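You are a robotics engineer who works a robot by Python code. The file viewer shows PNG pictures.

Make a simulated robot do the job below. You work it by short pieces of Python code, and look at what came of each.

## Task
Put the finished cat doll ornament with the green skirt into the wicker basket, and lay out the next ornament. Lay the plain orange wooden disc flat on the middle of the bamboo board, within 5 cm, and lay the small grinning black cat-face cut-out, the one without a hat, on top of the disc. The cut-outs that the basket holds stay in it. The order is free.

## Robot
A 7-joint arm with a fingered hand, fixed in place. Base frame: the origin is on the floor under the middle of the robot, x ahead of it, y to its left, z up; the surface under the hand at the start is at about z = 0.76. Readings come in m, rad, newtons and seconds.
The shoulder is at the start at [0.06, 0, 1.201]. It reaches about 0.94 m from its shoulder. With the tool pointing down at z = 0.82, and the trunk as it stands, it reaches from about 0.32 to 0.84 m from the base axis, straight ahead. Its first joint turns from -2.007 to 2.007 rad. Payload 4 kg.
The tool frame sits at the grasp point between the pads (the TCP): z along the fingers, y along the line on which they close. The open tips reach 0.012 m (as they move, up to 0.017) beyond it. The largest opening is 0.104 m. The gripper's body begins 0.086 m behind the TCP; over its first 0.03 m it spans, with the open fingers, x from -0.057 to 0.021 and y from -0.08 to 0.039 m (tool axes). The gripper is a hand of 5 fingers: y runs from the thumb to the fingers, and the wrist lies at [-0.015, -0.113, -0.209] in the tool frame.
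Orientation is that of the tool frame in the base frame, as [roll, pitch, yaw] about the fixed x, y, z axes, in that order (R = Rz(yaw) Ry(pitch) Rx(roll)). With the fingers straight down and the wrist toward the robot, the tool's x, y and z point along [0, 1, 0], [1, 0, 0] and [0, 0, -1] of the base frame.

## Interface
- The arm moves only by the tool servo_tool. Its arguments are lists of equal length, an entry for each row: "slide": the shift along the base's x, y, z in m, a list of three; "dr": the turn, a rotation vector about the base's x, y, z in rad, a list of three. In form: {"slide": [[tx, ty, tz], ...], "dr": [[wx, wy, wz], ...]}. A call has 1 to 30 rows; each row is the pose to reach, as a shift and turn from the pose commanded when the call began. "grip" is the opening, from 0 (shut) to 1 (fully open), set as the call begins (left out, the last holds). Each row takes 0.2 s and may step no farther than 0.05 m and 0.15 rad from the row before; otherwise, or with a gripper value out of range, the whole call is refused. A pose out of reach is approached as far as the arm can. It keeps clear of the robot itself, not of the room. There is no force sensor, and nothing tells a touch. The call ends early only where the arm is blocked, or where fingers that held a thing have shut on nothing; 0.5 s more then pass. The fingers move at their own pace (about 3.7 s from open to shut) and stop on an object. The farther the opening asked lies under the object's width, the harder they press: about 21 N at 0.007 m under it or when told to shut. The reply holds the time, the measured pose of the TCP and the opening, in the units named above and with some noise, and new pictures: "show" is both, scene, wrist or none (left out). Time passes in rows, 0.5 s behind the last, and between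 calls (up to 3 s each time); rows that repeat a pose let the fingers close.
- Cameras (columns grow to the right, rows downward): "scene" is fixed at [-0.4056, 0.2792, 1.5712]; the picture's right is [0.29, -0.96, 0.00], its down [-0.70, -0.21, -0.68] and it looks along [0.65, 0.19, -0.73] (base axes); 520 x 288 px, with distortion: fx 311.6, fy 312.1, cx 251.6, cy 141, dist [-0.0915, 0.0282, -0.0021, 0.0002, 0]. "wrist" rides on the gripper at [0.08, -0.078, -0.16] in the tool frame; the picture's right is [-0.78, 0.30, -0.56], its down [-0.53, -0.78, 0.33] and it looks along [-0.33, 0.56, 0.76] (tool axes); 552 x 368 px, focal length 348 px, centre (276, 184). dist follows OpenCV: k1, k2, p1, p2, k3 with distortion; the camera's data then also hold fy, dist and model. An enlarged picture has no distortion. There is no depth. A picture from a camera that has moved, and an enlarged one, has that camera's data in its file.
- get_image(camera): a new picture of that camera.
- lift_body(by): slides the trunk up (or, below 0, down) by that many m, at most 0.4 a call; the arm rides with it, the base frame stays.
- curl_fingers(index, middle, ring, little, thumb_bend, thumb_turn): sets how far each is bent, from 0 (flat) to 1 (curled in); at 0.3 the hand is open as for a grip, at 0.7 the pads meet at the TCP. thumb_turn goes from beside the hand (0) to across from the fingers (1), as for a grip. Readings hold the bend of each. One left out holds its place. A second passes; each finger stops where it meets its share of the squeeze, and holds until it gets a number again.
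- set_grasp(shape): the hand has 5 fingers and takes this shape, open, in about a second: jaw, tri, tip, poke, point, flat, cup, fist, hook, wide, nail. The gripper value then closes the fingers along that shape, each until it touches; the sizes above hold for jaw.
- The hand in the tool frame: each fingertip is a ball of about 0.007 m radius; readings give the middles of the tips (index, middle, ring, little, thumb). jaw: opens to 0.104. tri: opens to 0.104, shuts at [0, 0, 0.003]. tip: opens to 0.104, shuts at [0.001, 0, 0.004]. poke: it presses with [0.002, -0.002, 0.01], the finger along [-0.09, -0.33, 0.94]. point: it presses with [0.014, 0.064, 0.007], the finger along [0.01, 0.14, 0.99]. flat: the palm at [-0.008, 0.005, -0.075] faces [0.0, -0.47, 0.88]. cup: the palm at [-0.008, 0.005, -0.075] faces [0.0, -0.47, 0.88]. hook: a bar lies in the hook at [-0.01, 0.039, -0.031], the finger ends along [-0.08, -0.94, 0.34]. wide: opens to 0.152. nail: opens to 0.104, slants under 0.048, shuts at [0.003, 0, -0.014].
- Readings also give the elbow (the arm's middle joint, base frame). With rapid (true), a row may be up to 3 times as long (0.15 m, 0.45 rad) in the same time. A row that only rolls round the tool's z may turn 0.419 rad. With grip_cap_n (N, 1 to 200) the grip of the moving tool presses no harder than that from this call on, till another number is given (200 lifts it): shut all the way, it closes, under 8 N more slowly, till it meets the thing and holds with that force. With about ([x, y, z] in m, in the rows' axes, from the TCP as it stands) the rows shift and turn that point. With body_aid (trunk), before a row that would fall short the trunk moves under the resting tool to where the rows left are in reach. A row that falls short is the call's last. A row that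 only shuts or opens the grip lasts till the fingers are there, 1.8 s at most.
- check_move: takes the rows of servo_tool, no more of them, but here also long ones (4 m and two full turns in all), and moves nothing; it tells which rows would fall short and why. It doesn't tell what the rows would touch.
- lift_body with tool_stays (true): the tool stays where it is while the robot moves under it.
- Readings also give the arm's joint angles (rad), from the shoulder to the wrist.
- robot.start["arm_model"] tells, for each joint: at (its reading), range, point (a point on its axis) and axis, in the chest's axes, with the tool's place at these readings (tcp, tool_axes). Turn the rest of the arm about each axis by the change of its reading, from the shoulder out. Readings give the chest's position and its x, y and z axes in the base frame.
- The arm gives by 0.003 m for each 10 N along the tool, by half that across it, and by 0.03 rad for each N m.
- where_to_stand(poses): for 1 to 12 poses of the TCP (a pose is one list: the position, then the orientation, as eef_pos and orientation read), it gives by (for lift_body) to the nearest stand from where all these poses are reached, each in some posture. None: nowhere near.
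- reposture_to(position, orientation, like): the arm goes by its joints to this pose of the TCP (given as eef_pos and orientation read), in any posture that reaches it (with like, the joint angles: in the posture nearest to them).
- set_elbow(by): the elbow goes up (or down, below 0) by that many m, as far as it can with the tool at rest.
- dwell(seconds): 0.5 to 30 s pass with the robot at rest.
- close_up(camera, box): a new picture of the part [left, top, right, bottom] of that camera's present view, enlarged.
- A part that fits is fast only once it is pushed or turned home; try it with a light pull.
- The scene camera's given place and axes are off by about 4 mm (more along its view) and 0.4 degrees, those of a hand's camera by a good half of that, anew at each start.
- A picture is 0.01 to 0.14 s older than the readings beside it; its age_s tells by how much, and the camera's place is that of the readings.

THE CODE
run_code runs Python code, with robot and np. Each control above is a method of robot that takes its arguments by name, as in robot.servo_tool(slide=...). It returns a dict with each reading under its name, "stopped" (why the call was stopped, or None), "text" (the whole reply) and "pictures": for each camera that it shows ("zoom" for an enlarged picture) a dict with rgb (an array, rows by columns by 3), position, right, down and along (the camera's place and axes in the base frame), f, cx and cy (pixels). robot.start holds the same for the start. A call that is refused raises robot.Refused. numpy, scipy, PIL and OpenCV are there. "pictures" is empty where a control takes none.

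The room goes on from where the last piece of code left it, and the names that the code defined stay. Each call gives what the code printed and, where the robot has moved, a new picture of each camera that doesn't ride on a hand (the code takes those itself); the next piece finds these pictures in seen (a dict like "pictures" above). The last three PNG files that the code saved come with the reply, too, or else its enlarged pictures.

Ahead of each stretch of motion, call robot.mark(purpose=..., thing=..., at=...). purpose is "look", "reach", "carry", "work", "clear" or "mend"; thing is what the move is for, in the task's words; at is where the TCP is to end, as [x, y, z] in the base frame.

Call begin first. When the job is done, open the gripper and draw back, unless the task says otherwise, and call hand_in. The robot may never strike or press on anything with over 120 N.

Request:
begin()

```text
The code runs in /workdir/runs/start0.
clock: 0.0
eef_pos: [0.3716, 0.3942, 1.0708]
orientation: [3.141, 0.001, 1.572]
finger_gap: 0.1038
shape: jaw
bend: [0.3, 0.3, 0.3, 0.3, 0.3, 0.97]
fingertips: [[0.0064, 0.0586, 0.0032], [-0.011, 0.0595, 0.0043], [-0.0274, 0.059, 0.0], [-0.0435, 0.0575, -0.0193], [-0.0005, -0.059, 0.0027]]
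joint angles: [-1.187, 0.482, -0.122, 1.808, -0.836, 0.71, 1.7]
elbow: [0.1183, 0.1499, 1.511]
trunk travel left (down, up): [-0.781, 0.209]
chest position: [0.0009, 0.0025, 1.2004]
chest axes: [[1.0, 0.0, -0.0007], [0.0, 1.0, -0.0019], [0.0007, 0.0019, 1.0]]
at 0 s; pictures: scene
```

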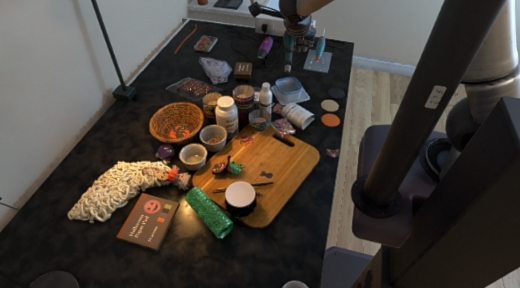

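```python
from PIL import Image
import json
print({k:(v if k not in('pictures','text') else None) for k,v in robot.start.items()})
def save(p,name,s=1):
    im=Image.fromarray(p['rgb'].astype(np.uint8))
    if s!=1: im=im.resize((int(im.width*s),int(im.height*s)),Image.LANCZOS)
    im.save(name)
z1=robot.close_up(camera='scene',box=[140,70,360,250])['pictures']['zoom']; save(z1,'z1.png')
print({k:(v if k!='rgb' else v.shape) for k,v in z1.items()})
w=robot.get_image(camera='wrist')['pictures']['wrist']; save(w,'w.png',2)
print({k:(v if k!='rgb' else v.shape) for k,v in w.items()})
s=robot.get_image(camera='scene')['pictures']['scene']; save(s,'s.png',2.5)
print({k:(v if k!='rgb' else v.shape) for k,v in s.items()})
```

```text
{'stopped': None, 'text': None, 'clock': 0.0, 'eef_pos': [0.3716, 0.3942, 1.0708], 'orientation': [3.141, 0.001, 1.572], 'finger_gap': 0.1038, 'shape': 'jaw', 'bend': [0.3, 0.3, 0.3, 0.3, 0.3, 0.97], 'fingertips': [[0.0064, 0.0586, 0.0032], [-0.011, 0.0595, 0.0043], [-0.0274, 0.059, 0.0], [-0.0435, 0.0575, -0.0193], [-0.0005, -0.059, 0.0027]], 'joint angles': [-1.187, 0.482, -0.122, 1.808, -0.836, 0.71, 1.7], 'elbow': [0.1183, 0.1499, 1.511], 'trunk travel left (down, up)': [-0.781, 0.209], 'chest position': [0.0009, 0.0025, 1.2004], 'chest axes': [[1.0, 0.0, -0.0007], [0.0, 1.0, -0.0019], [0.0007, 0.0019, 1.0]], 'pictures': None, 'arm_model': {'at': [-1.18752, 0.48189, -0.122, 1.80746, -0.83601, 0.71122, 1.69978], 'range': [[-1.95477, 1.95477], [-0.31416, 2.70526], [-2.56563, 2.56563], [0.03491, 2.6529], [-2.86234, 2.86234], [-2.00713, 2.00713], [-3.00197, 3.00197]], 'point': [[0.0593, -0.0021, -0.0999], [0.0592, -0.0023, 0.0001], [0.0773, 0.0426, 0.0933], [0.1196, 0.1475, 0.3106], [0.1633, 0.2202, 0.2375], [0.2559, 0.3747, 0.082], [0.2981, 0.3749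, 0.0261]], 'axis': [[0.0007, 0.0019, -1.0], [-0.9274, 0.374, 0.0001], [0.1727, 0.4281, 0.8871], [-0.8801, 0.4714, -0.0561], [0.3894, 0.6492, -0.6534], [-0.7916, -0.1268, -0.5978], [0.6024, 0.0024, -0.7982]], 'slides': [False, False, False, False, False, False, False], 'tcp': [0.3695, 0.3903, -0.1271], 'tool_axes': [[0.0, 1.0, 0.003], [1.0, 0.0, 0.0007], [0.0007, 0.003, -1.0]]}}
{'position': array([-0.4056,  0.2792,  1.5712]), 'right': array([ 0.2862, -0.9582,  0.    ]), 'down': array([-0.7033, -0.2101, -0.6791]), 'along': array([ 0.6507,  0.1944, -0.734 ]), 'f': 490.7, 'cx': 262.5, 'cy': 113.0, 'age_s': 0.092, 'rgb': (289, 520, 3)}
{'position': array([0.2948, 0.4746, 1.2314]), 'right': array([ 0.2958, -0.7765,  0.5564]), 'down': array([-0.7773, -0.5342, -0.3323]), 'along': array([ 0.5553, -0.3342, -0.7616]), 'f': 347.5, 'cx': 276.0, 'cy': 184.0, 'age_s': 0.046, 'rgb': (368, 552, 3)}
{'position': array([-0.4056,  0.2792,  1.5712]), 'right': array([ 0.2862, -0.9582,  0.    ]), 'down': array([-0.7033, -0.2101, -0.6791]), 'along': array([ 0.6507,  0.1944, -0.734 ]), 'f': 311.6, 'cx': 251.6, 'cy': 141.0, 'fy': 312.1, 'dist': array([-0.0915,  0.0282, -0.0021,  0.0002,  0.    ]), 'model': 'radial', 'age_s': 0.092, 'rgb': (288, 520, 3)}
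at 0 s; pictures: z1.png, w.png, s.png
```

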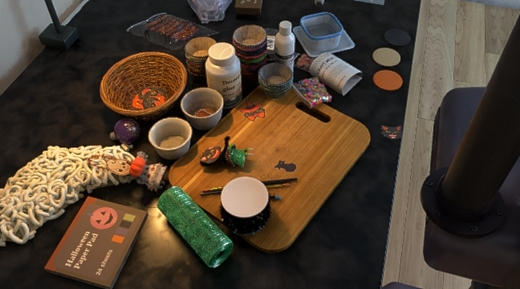

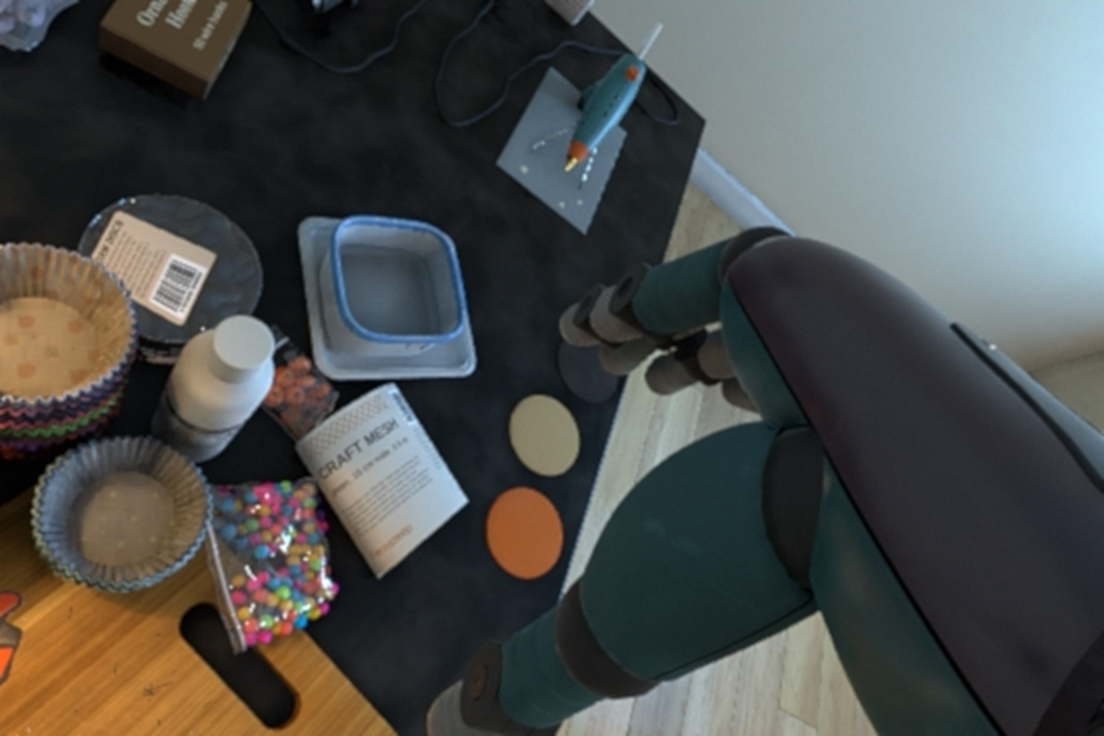

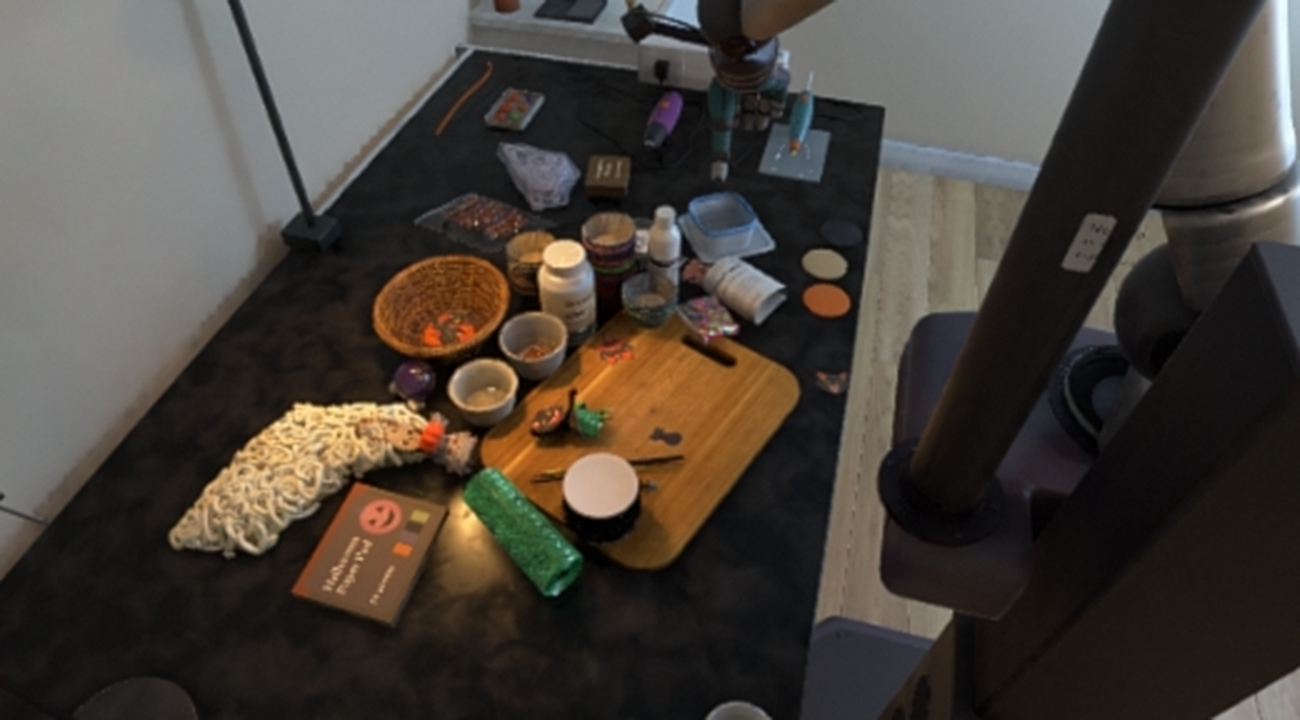

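```python
Z={}
def zoom(name,box,cam='scene',s=2):
    z=robot.close_up(camera=cam,box=box)['pictures']['zoom']; save(z,name+'.png',s); Z[name]=z
    print(name,z['rgb'].shape,z['f'],z['cx'],z['cy'])
    return z
zoom('doll',[195,140,285,190])
zoom('face',[290,110,376,165])
zoom('top',[215,115,301,163])
```

```text
doll (289, 520, 3) 1791.0 327.1 5.7
face (289, 520, 3) 1614.0 -166.7 162.0
top (289, 520, 3) 1873.0 221.1 156.2
at 0 s; pictures: doll.png, face.png, top.png
```

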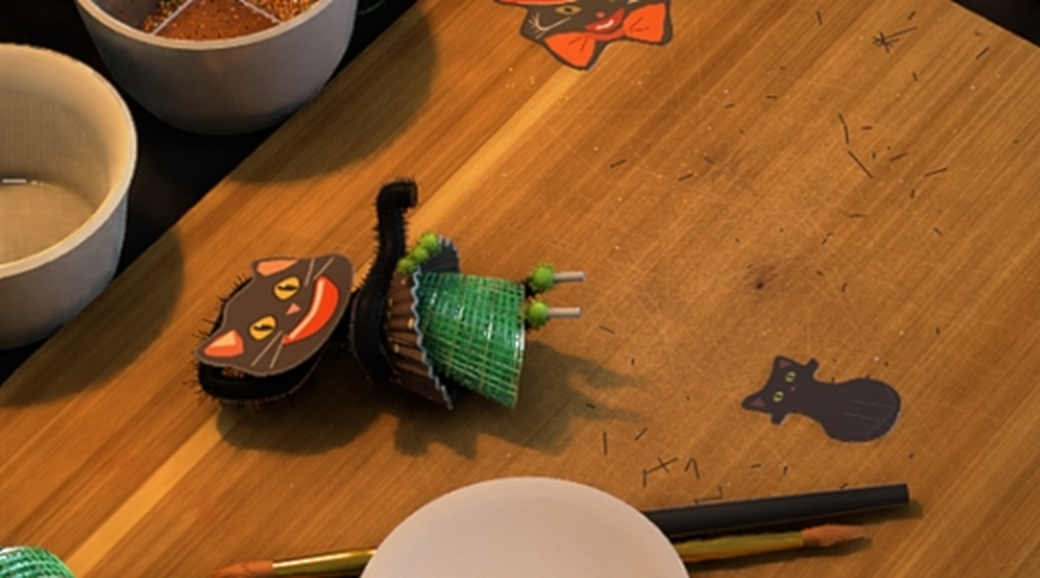

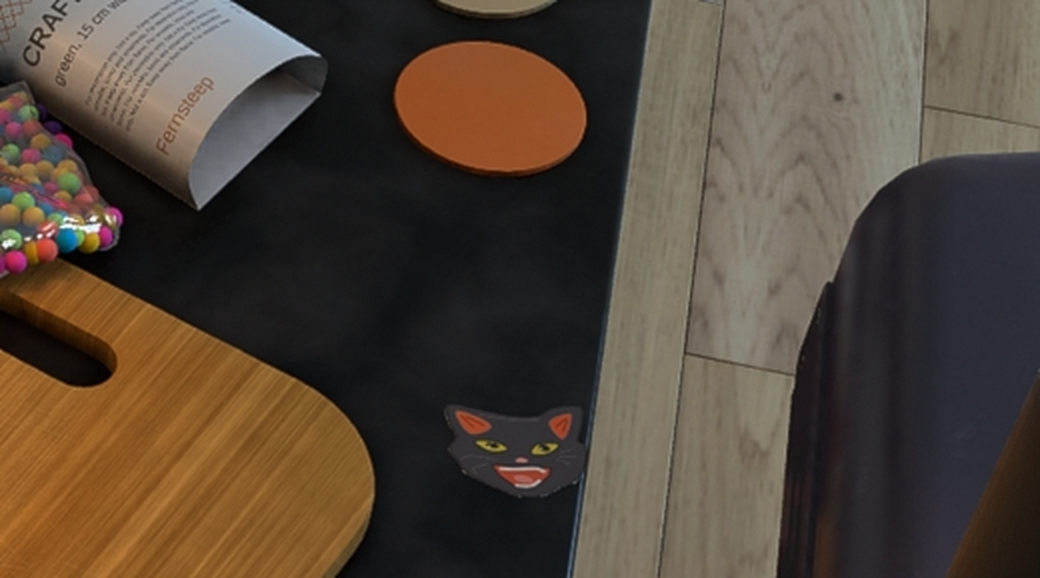

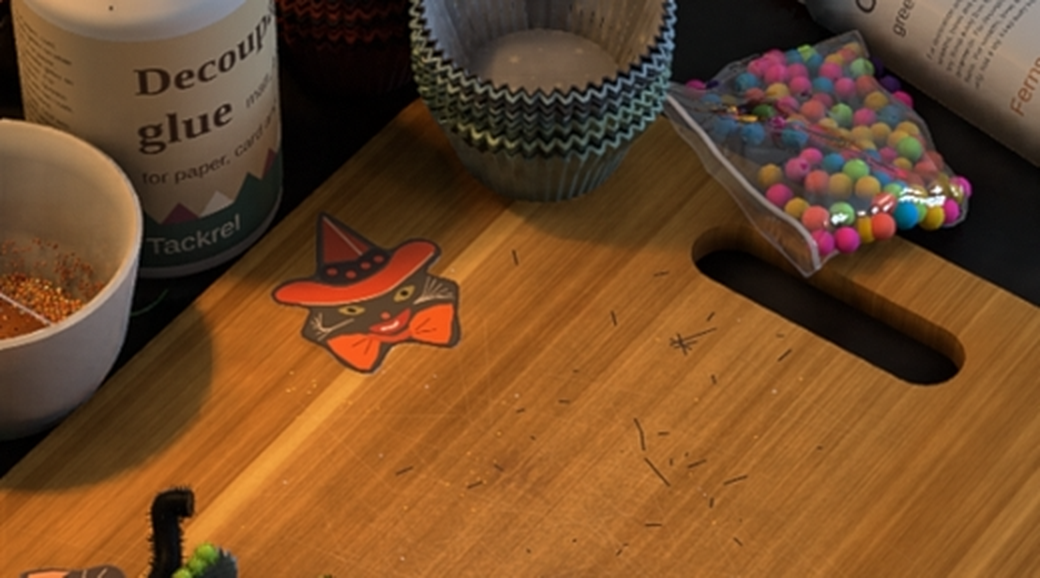

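```python
zoom('basket',[135,95,221,150])
zoom('face2',[318,143,348,162])
zoom('other',[130,140,216,200])
```

```text
basket (289, 520, 3) 1616.7 646.2 240.9
face2 (289, 520, 3) 4462.0 -913.6 -22.6
other (289, 520, 3) 1474.2 637.2 4.6
at 0 s; pictures: basket.png, face2.png, other.png
```

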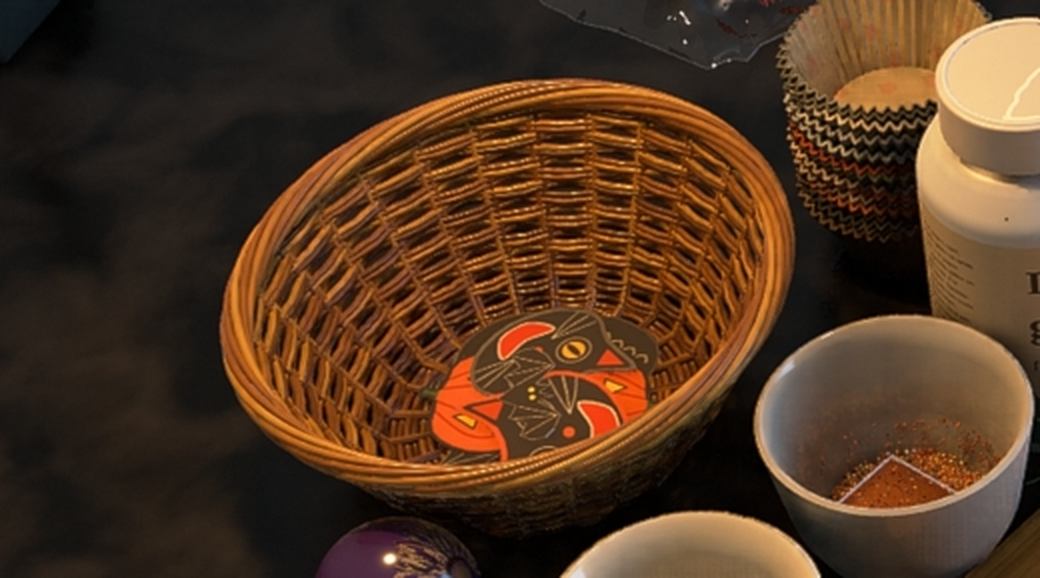

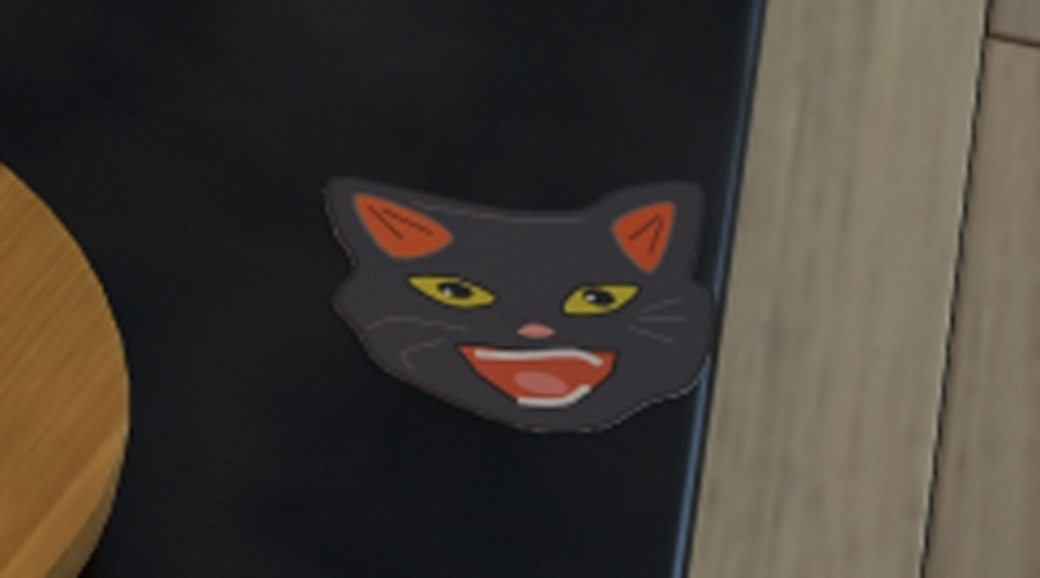

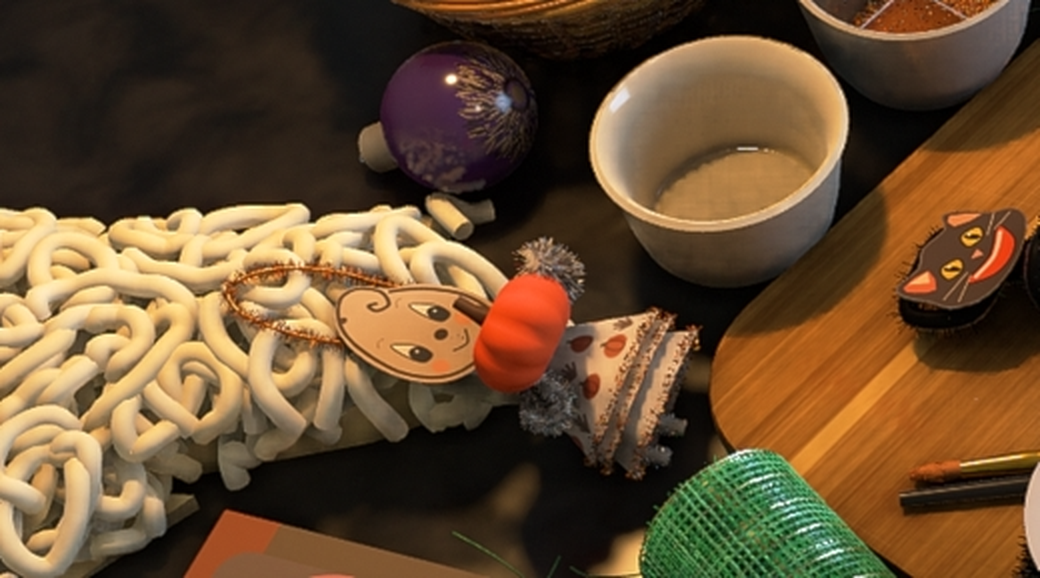

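```python
import cv2
from scipy.spatial.transform import Rotation as Rot
def ray(p,u,v):
    if 'dist' in p and p.get('dist') is not None:
        K=np.array([[p['f'],0,p['cx']],[0,p.get('fy',p['f']),p['cy']],[0,0,1]])
        x,y=cv2.undistortPoints(np.array([[[u,v]]],float),K,np.array(p['dist']))[0,0]
    else:
        x=(u-p['cx'])/p['f']; y=(v-p['cy'])/p['f']
    d=p['along']+x*p['right']+y*p['down']
    return np.array(p['position']),d/np.linalg.norm(d)
def onz(p,u,v,z):
    o,d=ray(p,u,v); return o+d*(z-o[2])/d[2]
def tri(rays):
    A=np.zeros((3,3));b=np.zeros(3)
    for o,d in rays:
        M=np.eye(3)-np.outer(d,d);A+=M;b+=M@o
    X=np.linalg.solve(A,b)
    return X,[np.linalg.norm(np.cross(X-o,d)) for o,d in rays]
def proj(p,X):
    X=np.atleast_2d(X)-p['position']
    x=X@p['right']/(X@p['along']); y=X@p['down']/(X@p['along'])
    if 'dist' in p and p.get('dist') is not None:
        k1,k2,p1,p2,k3=p['dist'];r2=x*x+y*y;f=1+k1*r2+k2*r2*r2
        x,y=x*f+2*p1*x*y+p2*(r2+2*x*x),y*f+p1*(r2+2*y*y)+2*p2*x*y
    return np.c_[p['cx']+p['f']*x,p['cy']+p.get('fy',p['f'])*y]
np.set_printoptions(precision=4,suppress=True)
zoom('wdisc',[200,190,350,300],'wrist')
zoom('wboard',[0,250,200,368],'wrist')
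zoom('sdisc',[295,88,365,132])
```

```text
wdisc (368, 552, 3) 1162.5 279.3 -20.1
wboard (368, 552, 3) 959.1 761.8 -139.8
sdisc (289, 520, 3) 2020.0 -253.7 346.9
at 0 s; pictures: wdisc.png, wboard.png, sdisc.png
```

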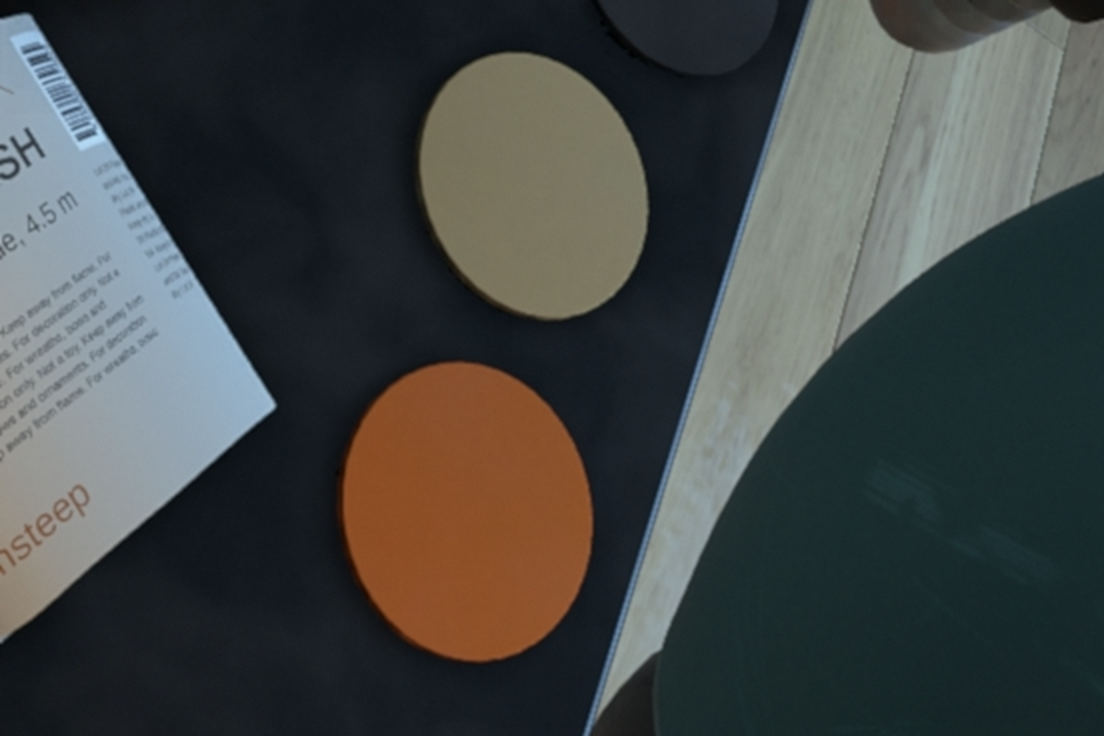

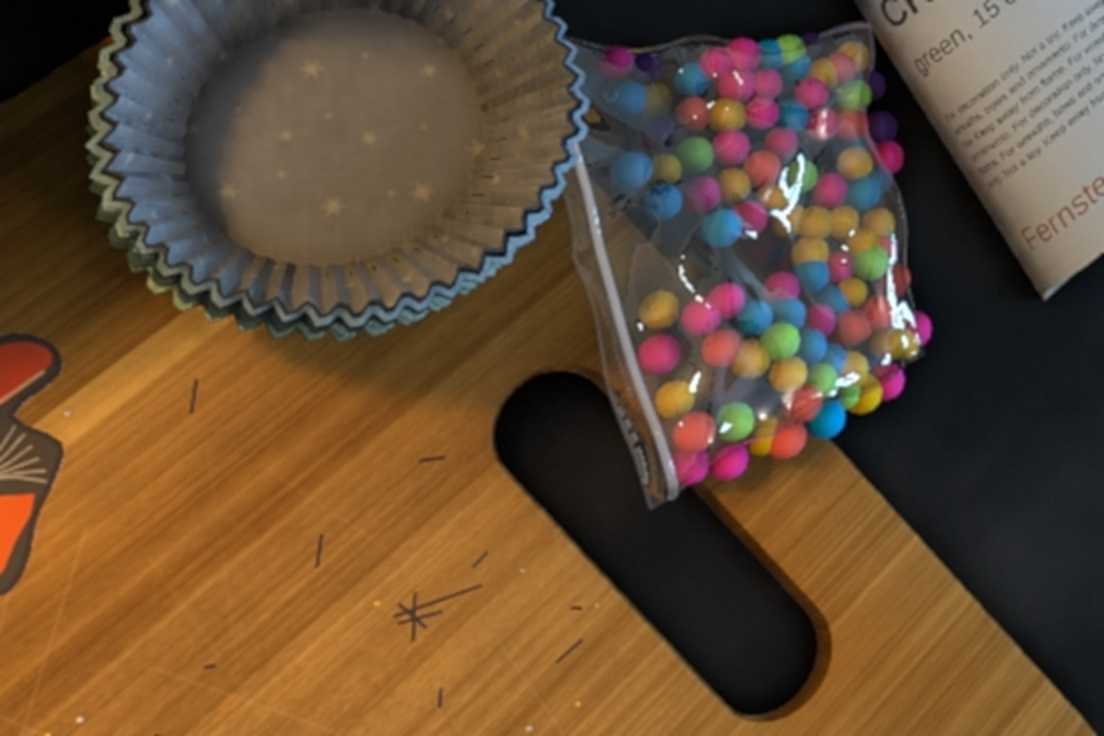

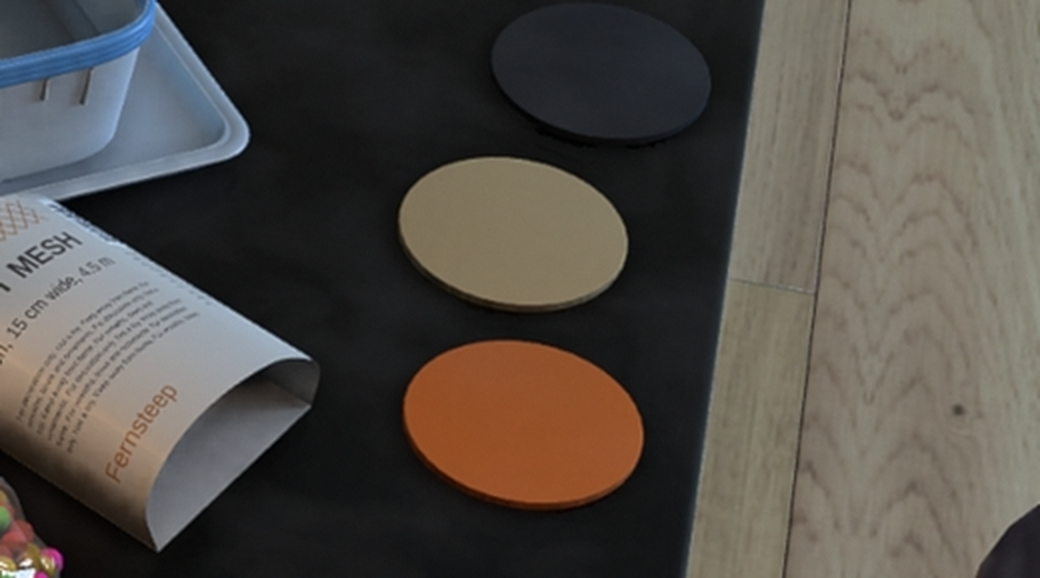

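```python
def R2(n,U,V): return ray(Z[n],U/2,V/2)
def P2(n,U,V,z): return onz(Z[n],U/2,V/2,z)
print('disc',tri([R2('wdisc',468,510),R2('sdisc',524,421)]))
print('disc2',tri([R2('wdisc',534,185),R2('sdisc',514,231)]))
print('star',tri([R2('wboard',414,615),R2('top',681,343)]))
print('mark',tri([R2('wboard',194,396),R2('top',516,257)]))
print('mark',tri([R2('wboard',320,550),R2('top',614,318)]))
print('mark',tri([R2('wboard',569,650),R2('top',784,356)]))
print('sleeve',tri([R2('wboard',1045,298),R2('sdisc',157,550)]))
for z in (0.76,0.765):
    print('z',z)
    print('disc w',[P2('wdisc',*q,z) for q in [(343,500),(593,520),(460,361),(478,660)]])
    print('disc s',[P2('sdisc',*q,z) for q in [(403,410),(644,433),(505,339),(545,504)]])
print('face',[P2('face2',*q,0.76) for q in [(330,180),(700,183),(712,330),(560,433),(335,300),(535,320),(530,210)]])
print('edge',[P2('face2',*q,0.76) for q in [(757,0),(680,570)]],P2('sdisc',760,0,.76),P2('wdisc',805,0,.76),P2('wdisc',587,730,.76))
zoom('board',[180,115,330,235],s=2)
```

```text
disc (array([0.4906, 0.2398, 0.7682]), [np.float64(0.0035896477093749837), np.float64(0.0035896477093750765)])
disc2 (array([0.574 , 0.2525, 0.768 ]), [np.float64(0.003457369680854802), np.float64(0.0034573696808548105)])
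star (array([0.3036, 0.4228, 0.779 ]), [np.float64(0.0028845873317437476), np.float64(0.002884587331743742)])
mark (array([0.3229, 0.4774, 0.7793]), [np.float64(0.002947581839029035), np.float64(0.002947581839029028)])
mark (array([0.3077, 0.4437, 0.779 ]), [np.float64(0.0028670781604692), np.float64(0.0028670781604692303)])
mark (array([0.3077, 0.3936, 0.7781]), [np.float64(0.002999188568025629), np.float64(0.0029991885680256225)])
sleeve (array([0.4111, 0.3319, 0.7669]), [np.float64(0.002990032780028448), np.float64(0.002990032780028508)])
z 0.76
disc w [array([0.4787, 0.2701, 0.76  ]), array([0.5054, 0.2063, 0.76  ]), array([0.5234, 0.2545, 0.76  ]), array([0.4612, 0.2241, 0.76  ])]
disc s [array([0.4982, 0.2712, 0.76  ]), array([0.5085, 0.2027, 0.76  ]), array([0.5377, 0.2464, 0.76  ]), array([0.4705, 0.2268, 0.76  ])]
z 0.765
disc w [array([0.4767, 0.2722, 0.765 ]), array([0.5032, 0.2091, 0.765 ]), array([0.521 , 0.2568, 0.765 ]), array([0.4594, 0.2267, 0.765 ])]
disc s [array([0.4926, 0.2712, 0.765 ]), array([0.5028, 0.2031, 0.765 ]), array([0.5319, 0.2466, 0.765 ]), array([0.4651, 0.2271, 0.765 ])]
face [array([0.3527, 0.2333, 0.76  ]), array([0.365 , 0.1903, 0.76  ]), array([0.3418, 0.1866, 0.76  ]), array([0.3205, 0.2021, 0.76  ]), array([0.3337, 0.2302, 0.76  ]), array([0.3373, 0.207 , 0.76  ]), array([0.3547, 0.2095, 0.76  ])]
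edge [array([0.3974, 0.1866, 0.76  ]), array([0.3036, 0.1864, 0.76  ])] [0.7261 0.1871 0.76  ] [0.6762 0.1913 0.76  ] [0.4591 0.1908 0.76  ]
board (289, 520, 3) 740.9 251.6 61.9
at 0 s; pictures: board.png
```

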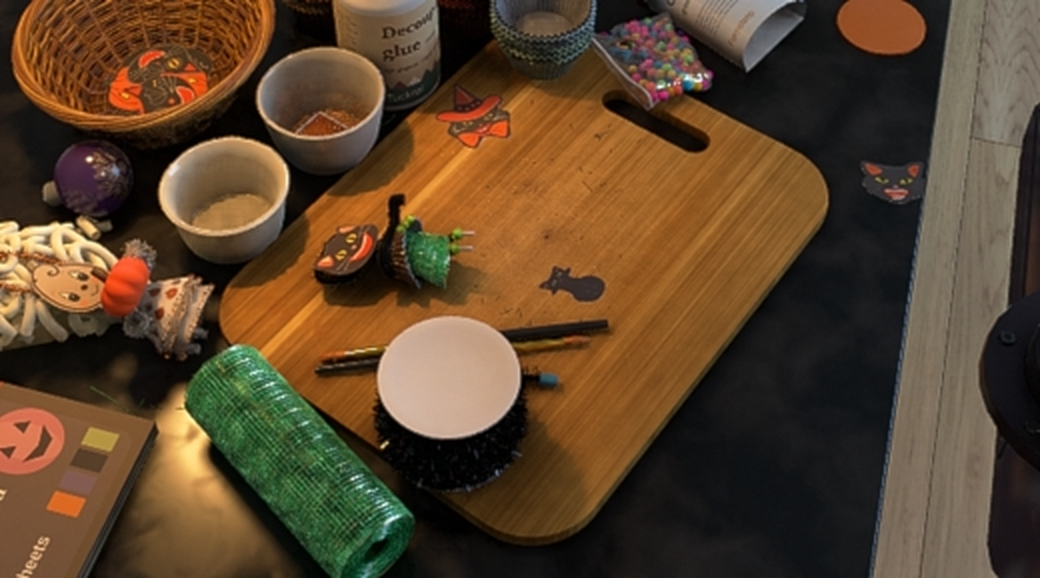

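```python
from PIL import ImageDraw
def ortho(ps,x0,x1,y0,y1,z,res,name,grid=0.05):
    # image: up=+x, left=+y
    H=int((x1-x0)/res);W=int((y1-y0)/res)
    xs=x1-(np.arange(H)+.5)*res; ys=y1-(np.arange(W)+.5)*res
    X=np.stack(list(np.meshgrid(xs,ys,indexing='ij'))+[np.full((H,W),z)],-1).reshape(-1,3)
    out=np.zeros((H,W,3),np.uint8)
    for p in ps:
        uv=(proj(p,X)-.5).reshape(H,W,2).astype(np.float32)
        im=cv2.remap(p['rgb'].astype(np.uint8),uv[...,0],uv[...,1],cv2.INTER_CUBIC)
        m=(uv[...,0]>1)&(uv[...,1]>1)&(uv[...,0]<p['rgb'].shape[1]-2)&(uv[...,1]<p['rgb'].shape[0]-2)&(((X-p['position'])@p['along']).reshape(H,W)>0)
        out[m]=im[m]
    im=Image.fromarray(out);d=ImageDraw.Draw(im,'RGBA')
    for x in np.arange(np.ceil(x0/grid)*grid,x1,grid):
        r=(x1-x)/res;d.line([(0,r),(W,r)],fill=(0,255,255,70));d.text((2,r),'x%.3f'%x,fill=(255,255,0))
    for y in np.arange(np.ceil(y0/grid)*grid,y1,grid):
        c=(y1-y)/res;d.line([(c,0),(c,H)],fill=(0,255,255,70));d.text((c+2,2),'y%.3f'%y,fill=(255,255,0))
    im.save(name);return out
ortho([s,Z['board'],Z['doll'],Z['face'],Z['top'],Z['basket'],Z['sdisc']],-0.1,0.65,0.1,0.95,0.778,0.0008,'map.png');
ortho([Z['face'],Z['face2']],0.29,0.39,0.16,0.28,0.763,0.000125,'mapface.png',0.01);
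```

```text
at 0 s; pictures: map.png, mapface.png
```

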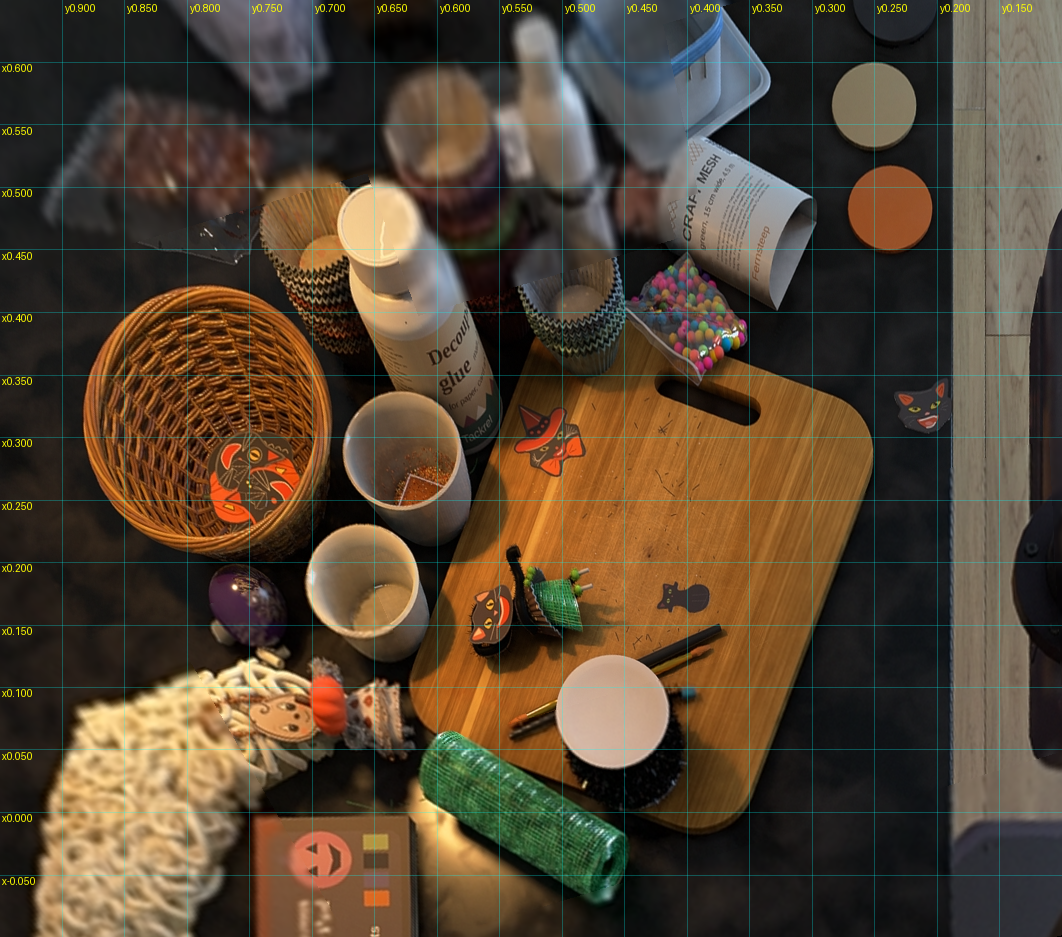

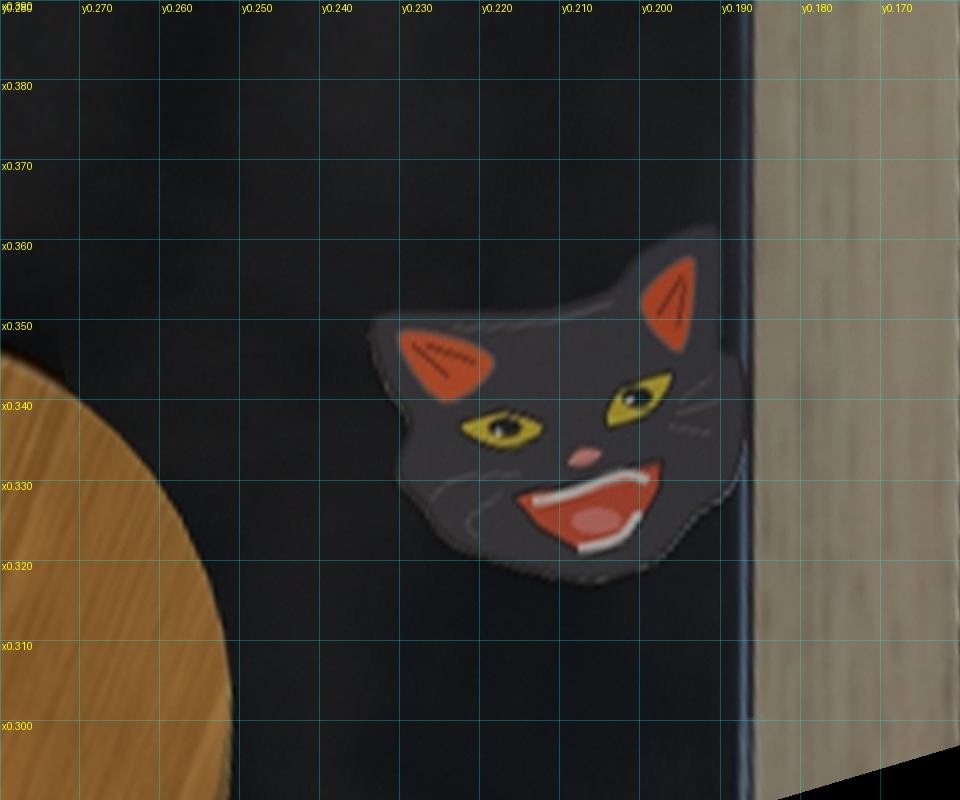

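```python
zoom('wtips',[265,120,385,210],'wrist')
zoom('stips',[270,20,330,80])
zoom('doll2',[206,152,250,180])
# basket rim fit
rim=[(222,335),(250,245),(330,160),(440,100),(550,80),(660,90),(740,135),(785,200),(793,260),(760,350),(680,425),(580,473),(460,492),(350,475),(270,430),(232,380)]
def circ(P):
    P=np.array(P)[:,:2];A=np.c_[2*P,np.ones(len(P))];x=np.linalg.lstsq(A,(P**2).sum(1),rcond=None)[0]
    r=np.sqrt(x[2]+x[0]**2+x[1]**2);return x[:2],r,np.std(np.linalg.norm(P-x[:2],axis=1))
for z in (0.81,0.82,0.83,0.84): print(z,circ([P2('basket',*q,z) for q in rim]))
print('bottom',P2('basket',545,400,0.772),P2('basket',520,540,0.763),P2('basket',570,305,0.77))
def Ryaw(deg): # tool y at this heading, fingers down
    a=np.radians(deg);y=np.array([np.cos(a),np.sin(a),0]);z=np.array([0,0,-1.]);return np.c_[np.cross(y,z),y,z]
cmd_p=np.array(robot.start['eef_pos']);cmd_R=Ryaw(0)
def chk(poses):
    r=robot.check_move(slide=[list(np.array(p)-cmd_p) for p,R in poses],dr=[list(Rot.from_matrix(R@cmd_R.T).as_rotvec()) for p,R in poses]);print(r['text'])
chk([([0.15,0.51,0.9],Ryaw(17)),([0.15,0.51,0.8],Ryaw(17)),([0.15,0.51,0.92],Ryaw(17)),([0.26,0.75,0.92],Ryaw(30)),([0.26,0.75,0.8],Ryaw(30)),([0.26,0.75,0.95],Ryaw(30)),([0.49,0.24,0.9],Ryaw(55)),([0.49,0.24,0.775],Ryaw(55)),([0.215,0.445,0.85],Ryaw(55)),([0.215,0.445,0.79],Ryaw(55)),([0.335,0.21,0.85],Ryaw(12)),([0.335,0.21,0.765],Ryaw(12))])
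```

```text
wtips (368, 552, 3) 1420.8 75.6 261.7
stips (289, 520, 3) 1459.2 30.0 574.7
doll2 (289, 520, 3) 3207.5 504.0 -113.6
0.81 (array([0.2859, 0.7631]), np.float64(0.09839474139784866), np.float64(0.0026803466398960573))
0.82 (array([0.2768, 0.7567]), np.float64(0.09710211473734179), np.float64(0.002645134519035622))
0.83 (array([0.2677, 0.7504]), np.float64(0.09580948807683566), np.float64(0.0026099223981752026))
0.84 (array([0.2586, 0.744 ]), np.float64(0.09451686141632502), np.float64(0.0025747102773147684))
bottom [0.266  0.7488 0.772 ] [0.2114 0.7336 0.763 ] [0.3132 0.762  0.77  ]
would fall short: row 5 (row 5: joint 4 at its end (1 is at the shoulder); short by 0.051 m and 0.0 rad; another posture of the arm reaches the last pose; with body_aid the robot looks for a place from which the rows are in reach)
fingertips at the last pose, as now bent (base frame): [[0.389, 0.227, 0.763], [0.394, 0.211, 0.762], [0.397, 0.194, 0.766], [0.398, 0.179, 0.785], [0.276, 0.197, 0.764]]
at 0 s; pictures: scene, wtips.png, stips.png, doll2.png
```

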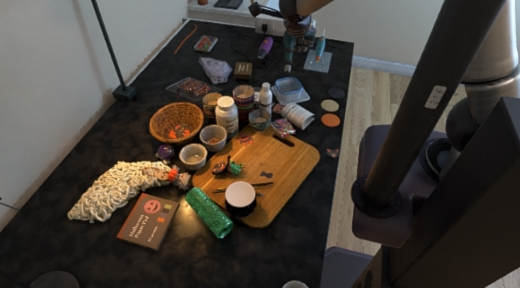

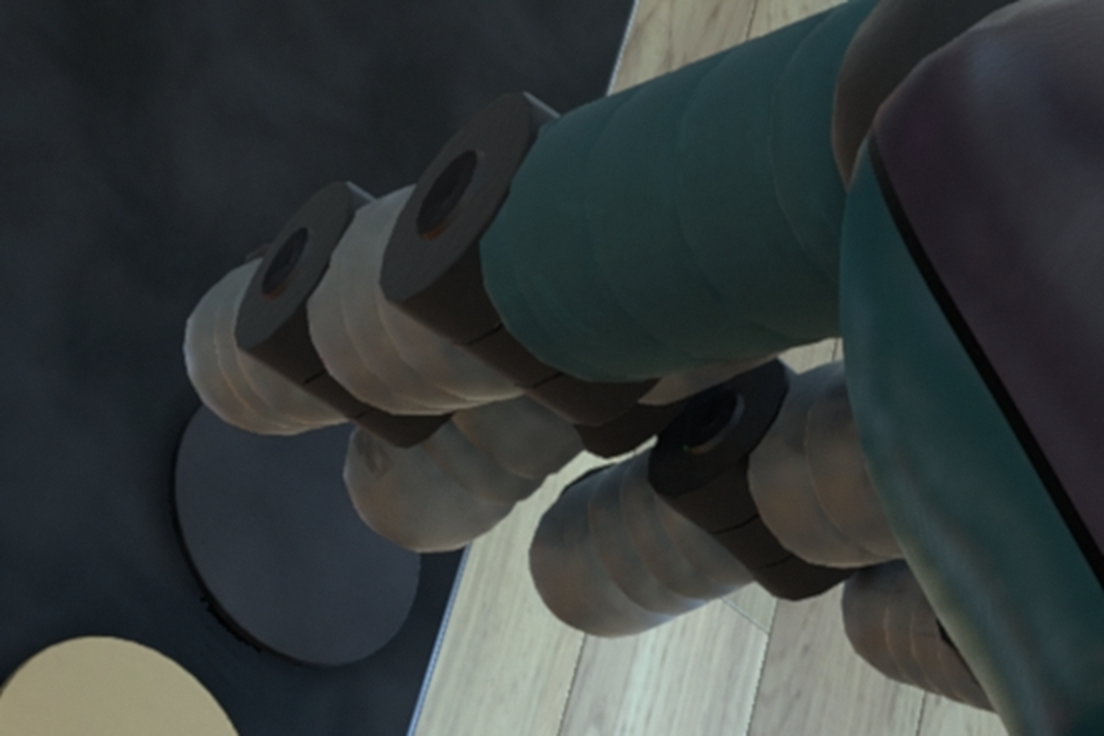

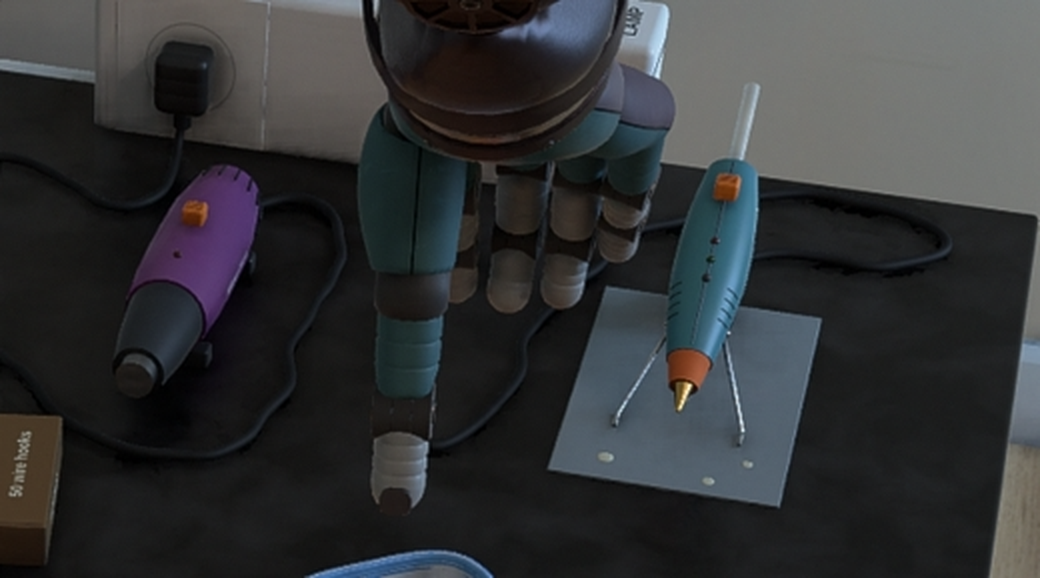

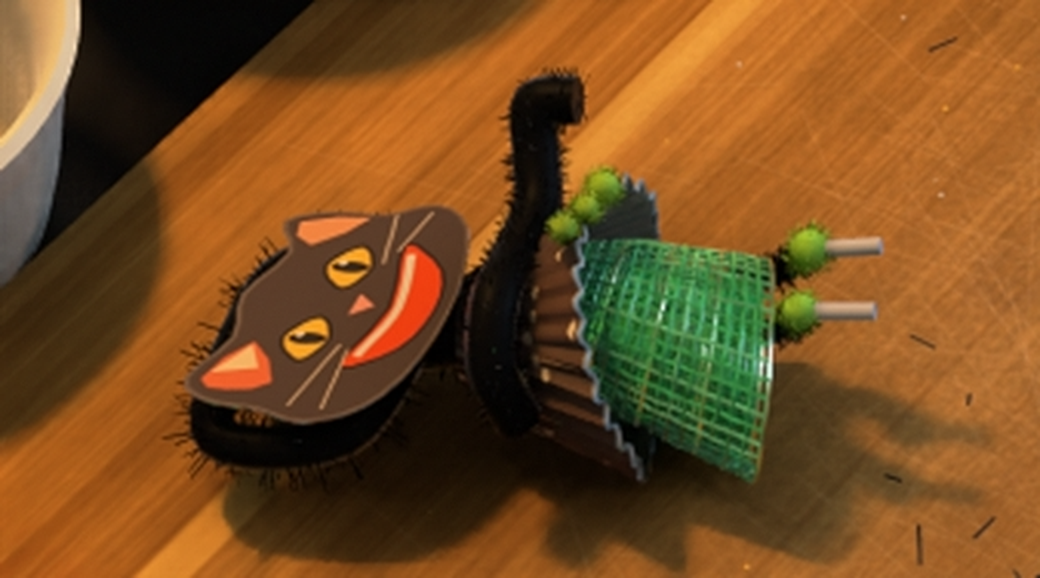

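```python
chk([([0.15,0.51,0.9],Ryaw(17)),([0.15,0.51,0.8],Ryaw(17)),([0.15,0.51,0.92],Ryaw(17)),([0.26,0.745,0.92],Ryaw(65)),([0.26,0.745,0.8],Ryaw(65))])
from scipy.interpolate import PchipInterpolator
last=None
def show(r):
    global last;last=r
    Rm=Rot.from_euler('xyz',r['orientation']).as_matrix()
    print('t',r['clock'],'stopped',r['stopped'],'pos',r['eef_pos'],'cmd',cmd_p,'err mm',(np.array(r['eef_pos'])-cmd_p)*1000,'rot err',Rot.from_matrix(Rm@cmd_R.T).as_rotvec(),'gap',r['finger_gap'])
    print('  bend',r['bend'],'tips',r['fingertips'])
def tipsW(r):
    Rm=Rot.from_euler('xyz',r['orientation']).as_matrix();return np.array(r['eef_pos'])+np.array(r['fingertips'])@Rm.T
def plan(wps,step=0.035,rstep=0.11,ease=True):
    P=[np.r_[0,0,0,0,0,0.]]
    for p,R in wps: P.append(np.r_[np.array(p)-cmd_p,Rot.from_matrix(R@cmd_R.T).as_rotvec()])
    P=np.array(P);d=np.diff(P,axis=0)
    c=np.r_[0,np.cumsum(np.maximum(np.maximum(np.linalg.norm(d[:,:3],axis=1)/step,np.linalg.norm(d[:,3:],axis=1)/rstep),1e-3))]
    f=PchipInterpolator(c,P,axis=0)
    n=max(1,int(np.ceil(c[-1])))
    w=np.ones(n)
    if ease and n>=2: w=np.r_[.35,.75,np.ones(n-2),.75,.35]
    return f(np.cumsum(w)/w.sum()*c[-1])
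def go(wps,step=0.035,rstep=0.11,hold=0,ease=True,**kw):
    global cmd_p,cmd_R
    rows=plan(wps,step,rstep,ease)
    if hold: rows=np.vstack([rows]+[rows[-1:]]*hold)
    r=robot.servo_tool(slide=rows[:,:3].tolist(),dr=rows[:,3:].tolist(),**kw)
    cmd_p=np.array(wps[-1][0],float);cmd_R=wps[-1][1]
    show(r)
    if r['stopped']: print(r['text'])
    return r
robot.mark(purpose='reach',thing='cat doll ornament with the green skirt',at=[0.14,0.51,0.885])
show(robot.set_grasp(shape='tri'))
r=go([([0.17,0.495,0.94],Ryaw(15)),([0.14,0.51,0.885],Ryaw(17))],grip=0.8,show='wrist')
w1=r['pictures']['wrist'];save(w1,'w1.png',2);Z['w1']=w1
print(r['text'])
```

```text
every row is in reach
fingertips at the last pose, as now bent (base frame): [[0.278, 0.799, 0.798], [0.294, 0.793, 0.797], [0.309, 0.786, 0.801], [0.322, 0.778, 0.82], [0.234, 0.691, 0.799]]
t 0.9 stopped None pos [0.3716, 0.3941, 1.0711] cmd [0.3716 0.3942 1.0708] err mm [ 0.  -0.1  0.3] rot err [-0.001   0.0006  0.0012] gap 0.1019
  bend [0.31, 0.3, 0.92, 0.92, 0.3, 0.97] tips [[0.0078, 0.057, 0.0024], [-0.0091, 0.0594, 0.0039], [-0.0252, -0.0076, -0.0503], [-0.0364, -0.0098, -0.0562], [-0.0005, -0.059, 0.0027]]
t 4.2 stopped None pos [0.1387, 0.5091, 0.8858] cmd [0.14  0.51  0.885] err mm [-1.3 -0.9  0.8] rot err [-0.003  -0.0003 -0.0055] gap 0.0826
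  bend [0.38, 0.38, 0.95, 0.96, 0.39, 0.98] tips [[0.0088, 0.0481, 0.0046], [-0.0088, 0.049, 0.0035], [-0.0251, -0.0072, -0.0545], [-0.0377, -0.0094, -0.0619], [-0.0001, -0.0489, 0.0028]]
clock: 4.2
eef_pos: [0.1387, 0.5091, 0.8858]
orientation: [-3.141, 0.003, 1.862]
finger_gap: 0.0826
shape: tri
bend: [0.38, 0.38, 0.95, 0.96, 0.39, 0.98]
fingertips: [[0.0088, 0.0481, 0.0046], [-0.0088, 0.049, 0.0035], [-0.0251, -0.0072, -0.0545], [-0.0377, -0.0094, -0.0619], [-0.0001, -0.0489, 0.0028]]
joint angles: [-1.698, 0.965, -0.094, 1.66, -1.045, 0.651, 2.257]
elbow: [0.0238, 0.2844, 1.4002]
joints allow a turn about the tool's z of: [2.094, -0.524]
trunk travel left (down, up): [-0.781, 0.209]
chest position: [-0.0003, 0.0036, 1.2001]
chest axes: [[1.0, 0.0, 0.0001], [0.0, 1.0, -0.0026], [-0.0001, 0.0026, 1.0]]
at 4 s; pictures: scene, w1.png
```

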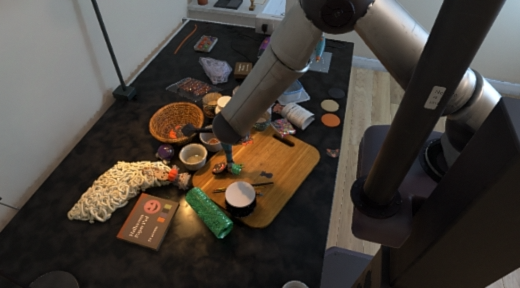

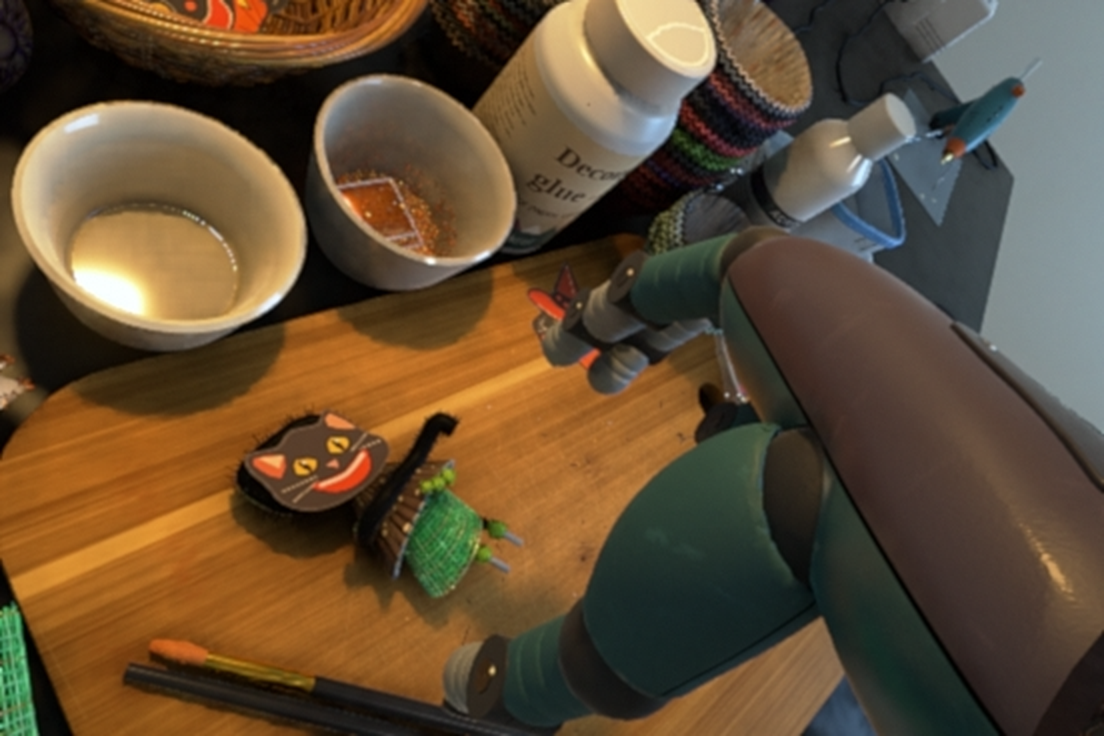

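```python
zoom('wdoll',[105,190,285,310],'wrist')
zoom('wmid',[230,170,350,250],'wrist')
zoom('sh',[205,125,275,175])
```

```text
wdoll (368, 552, 3) 1065.6 524.4 -18.4
wmid (368, 552, 3) 1598.4 211.6 64.4
sh (289, 520, 3) 1799.1 327.5 92.0
at 4 s; pictures: wdoll.png, wmid.png, sh.png
```

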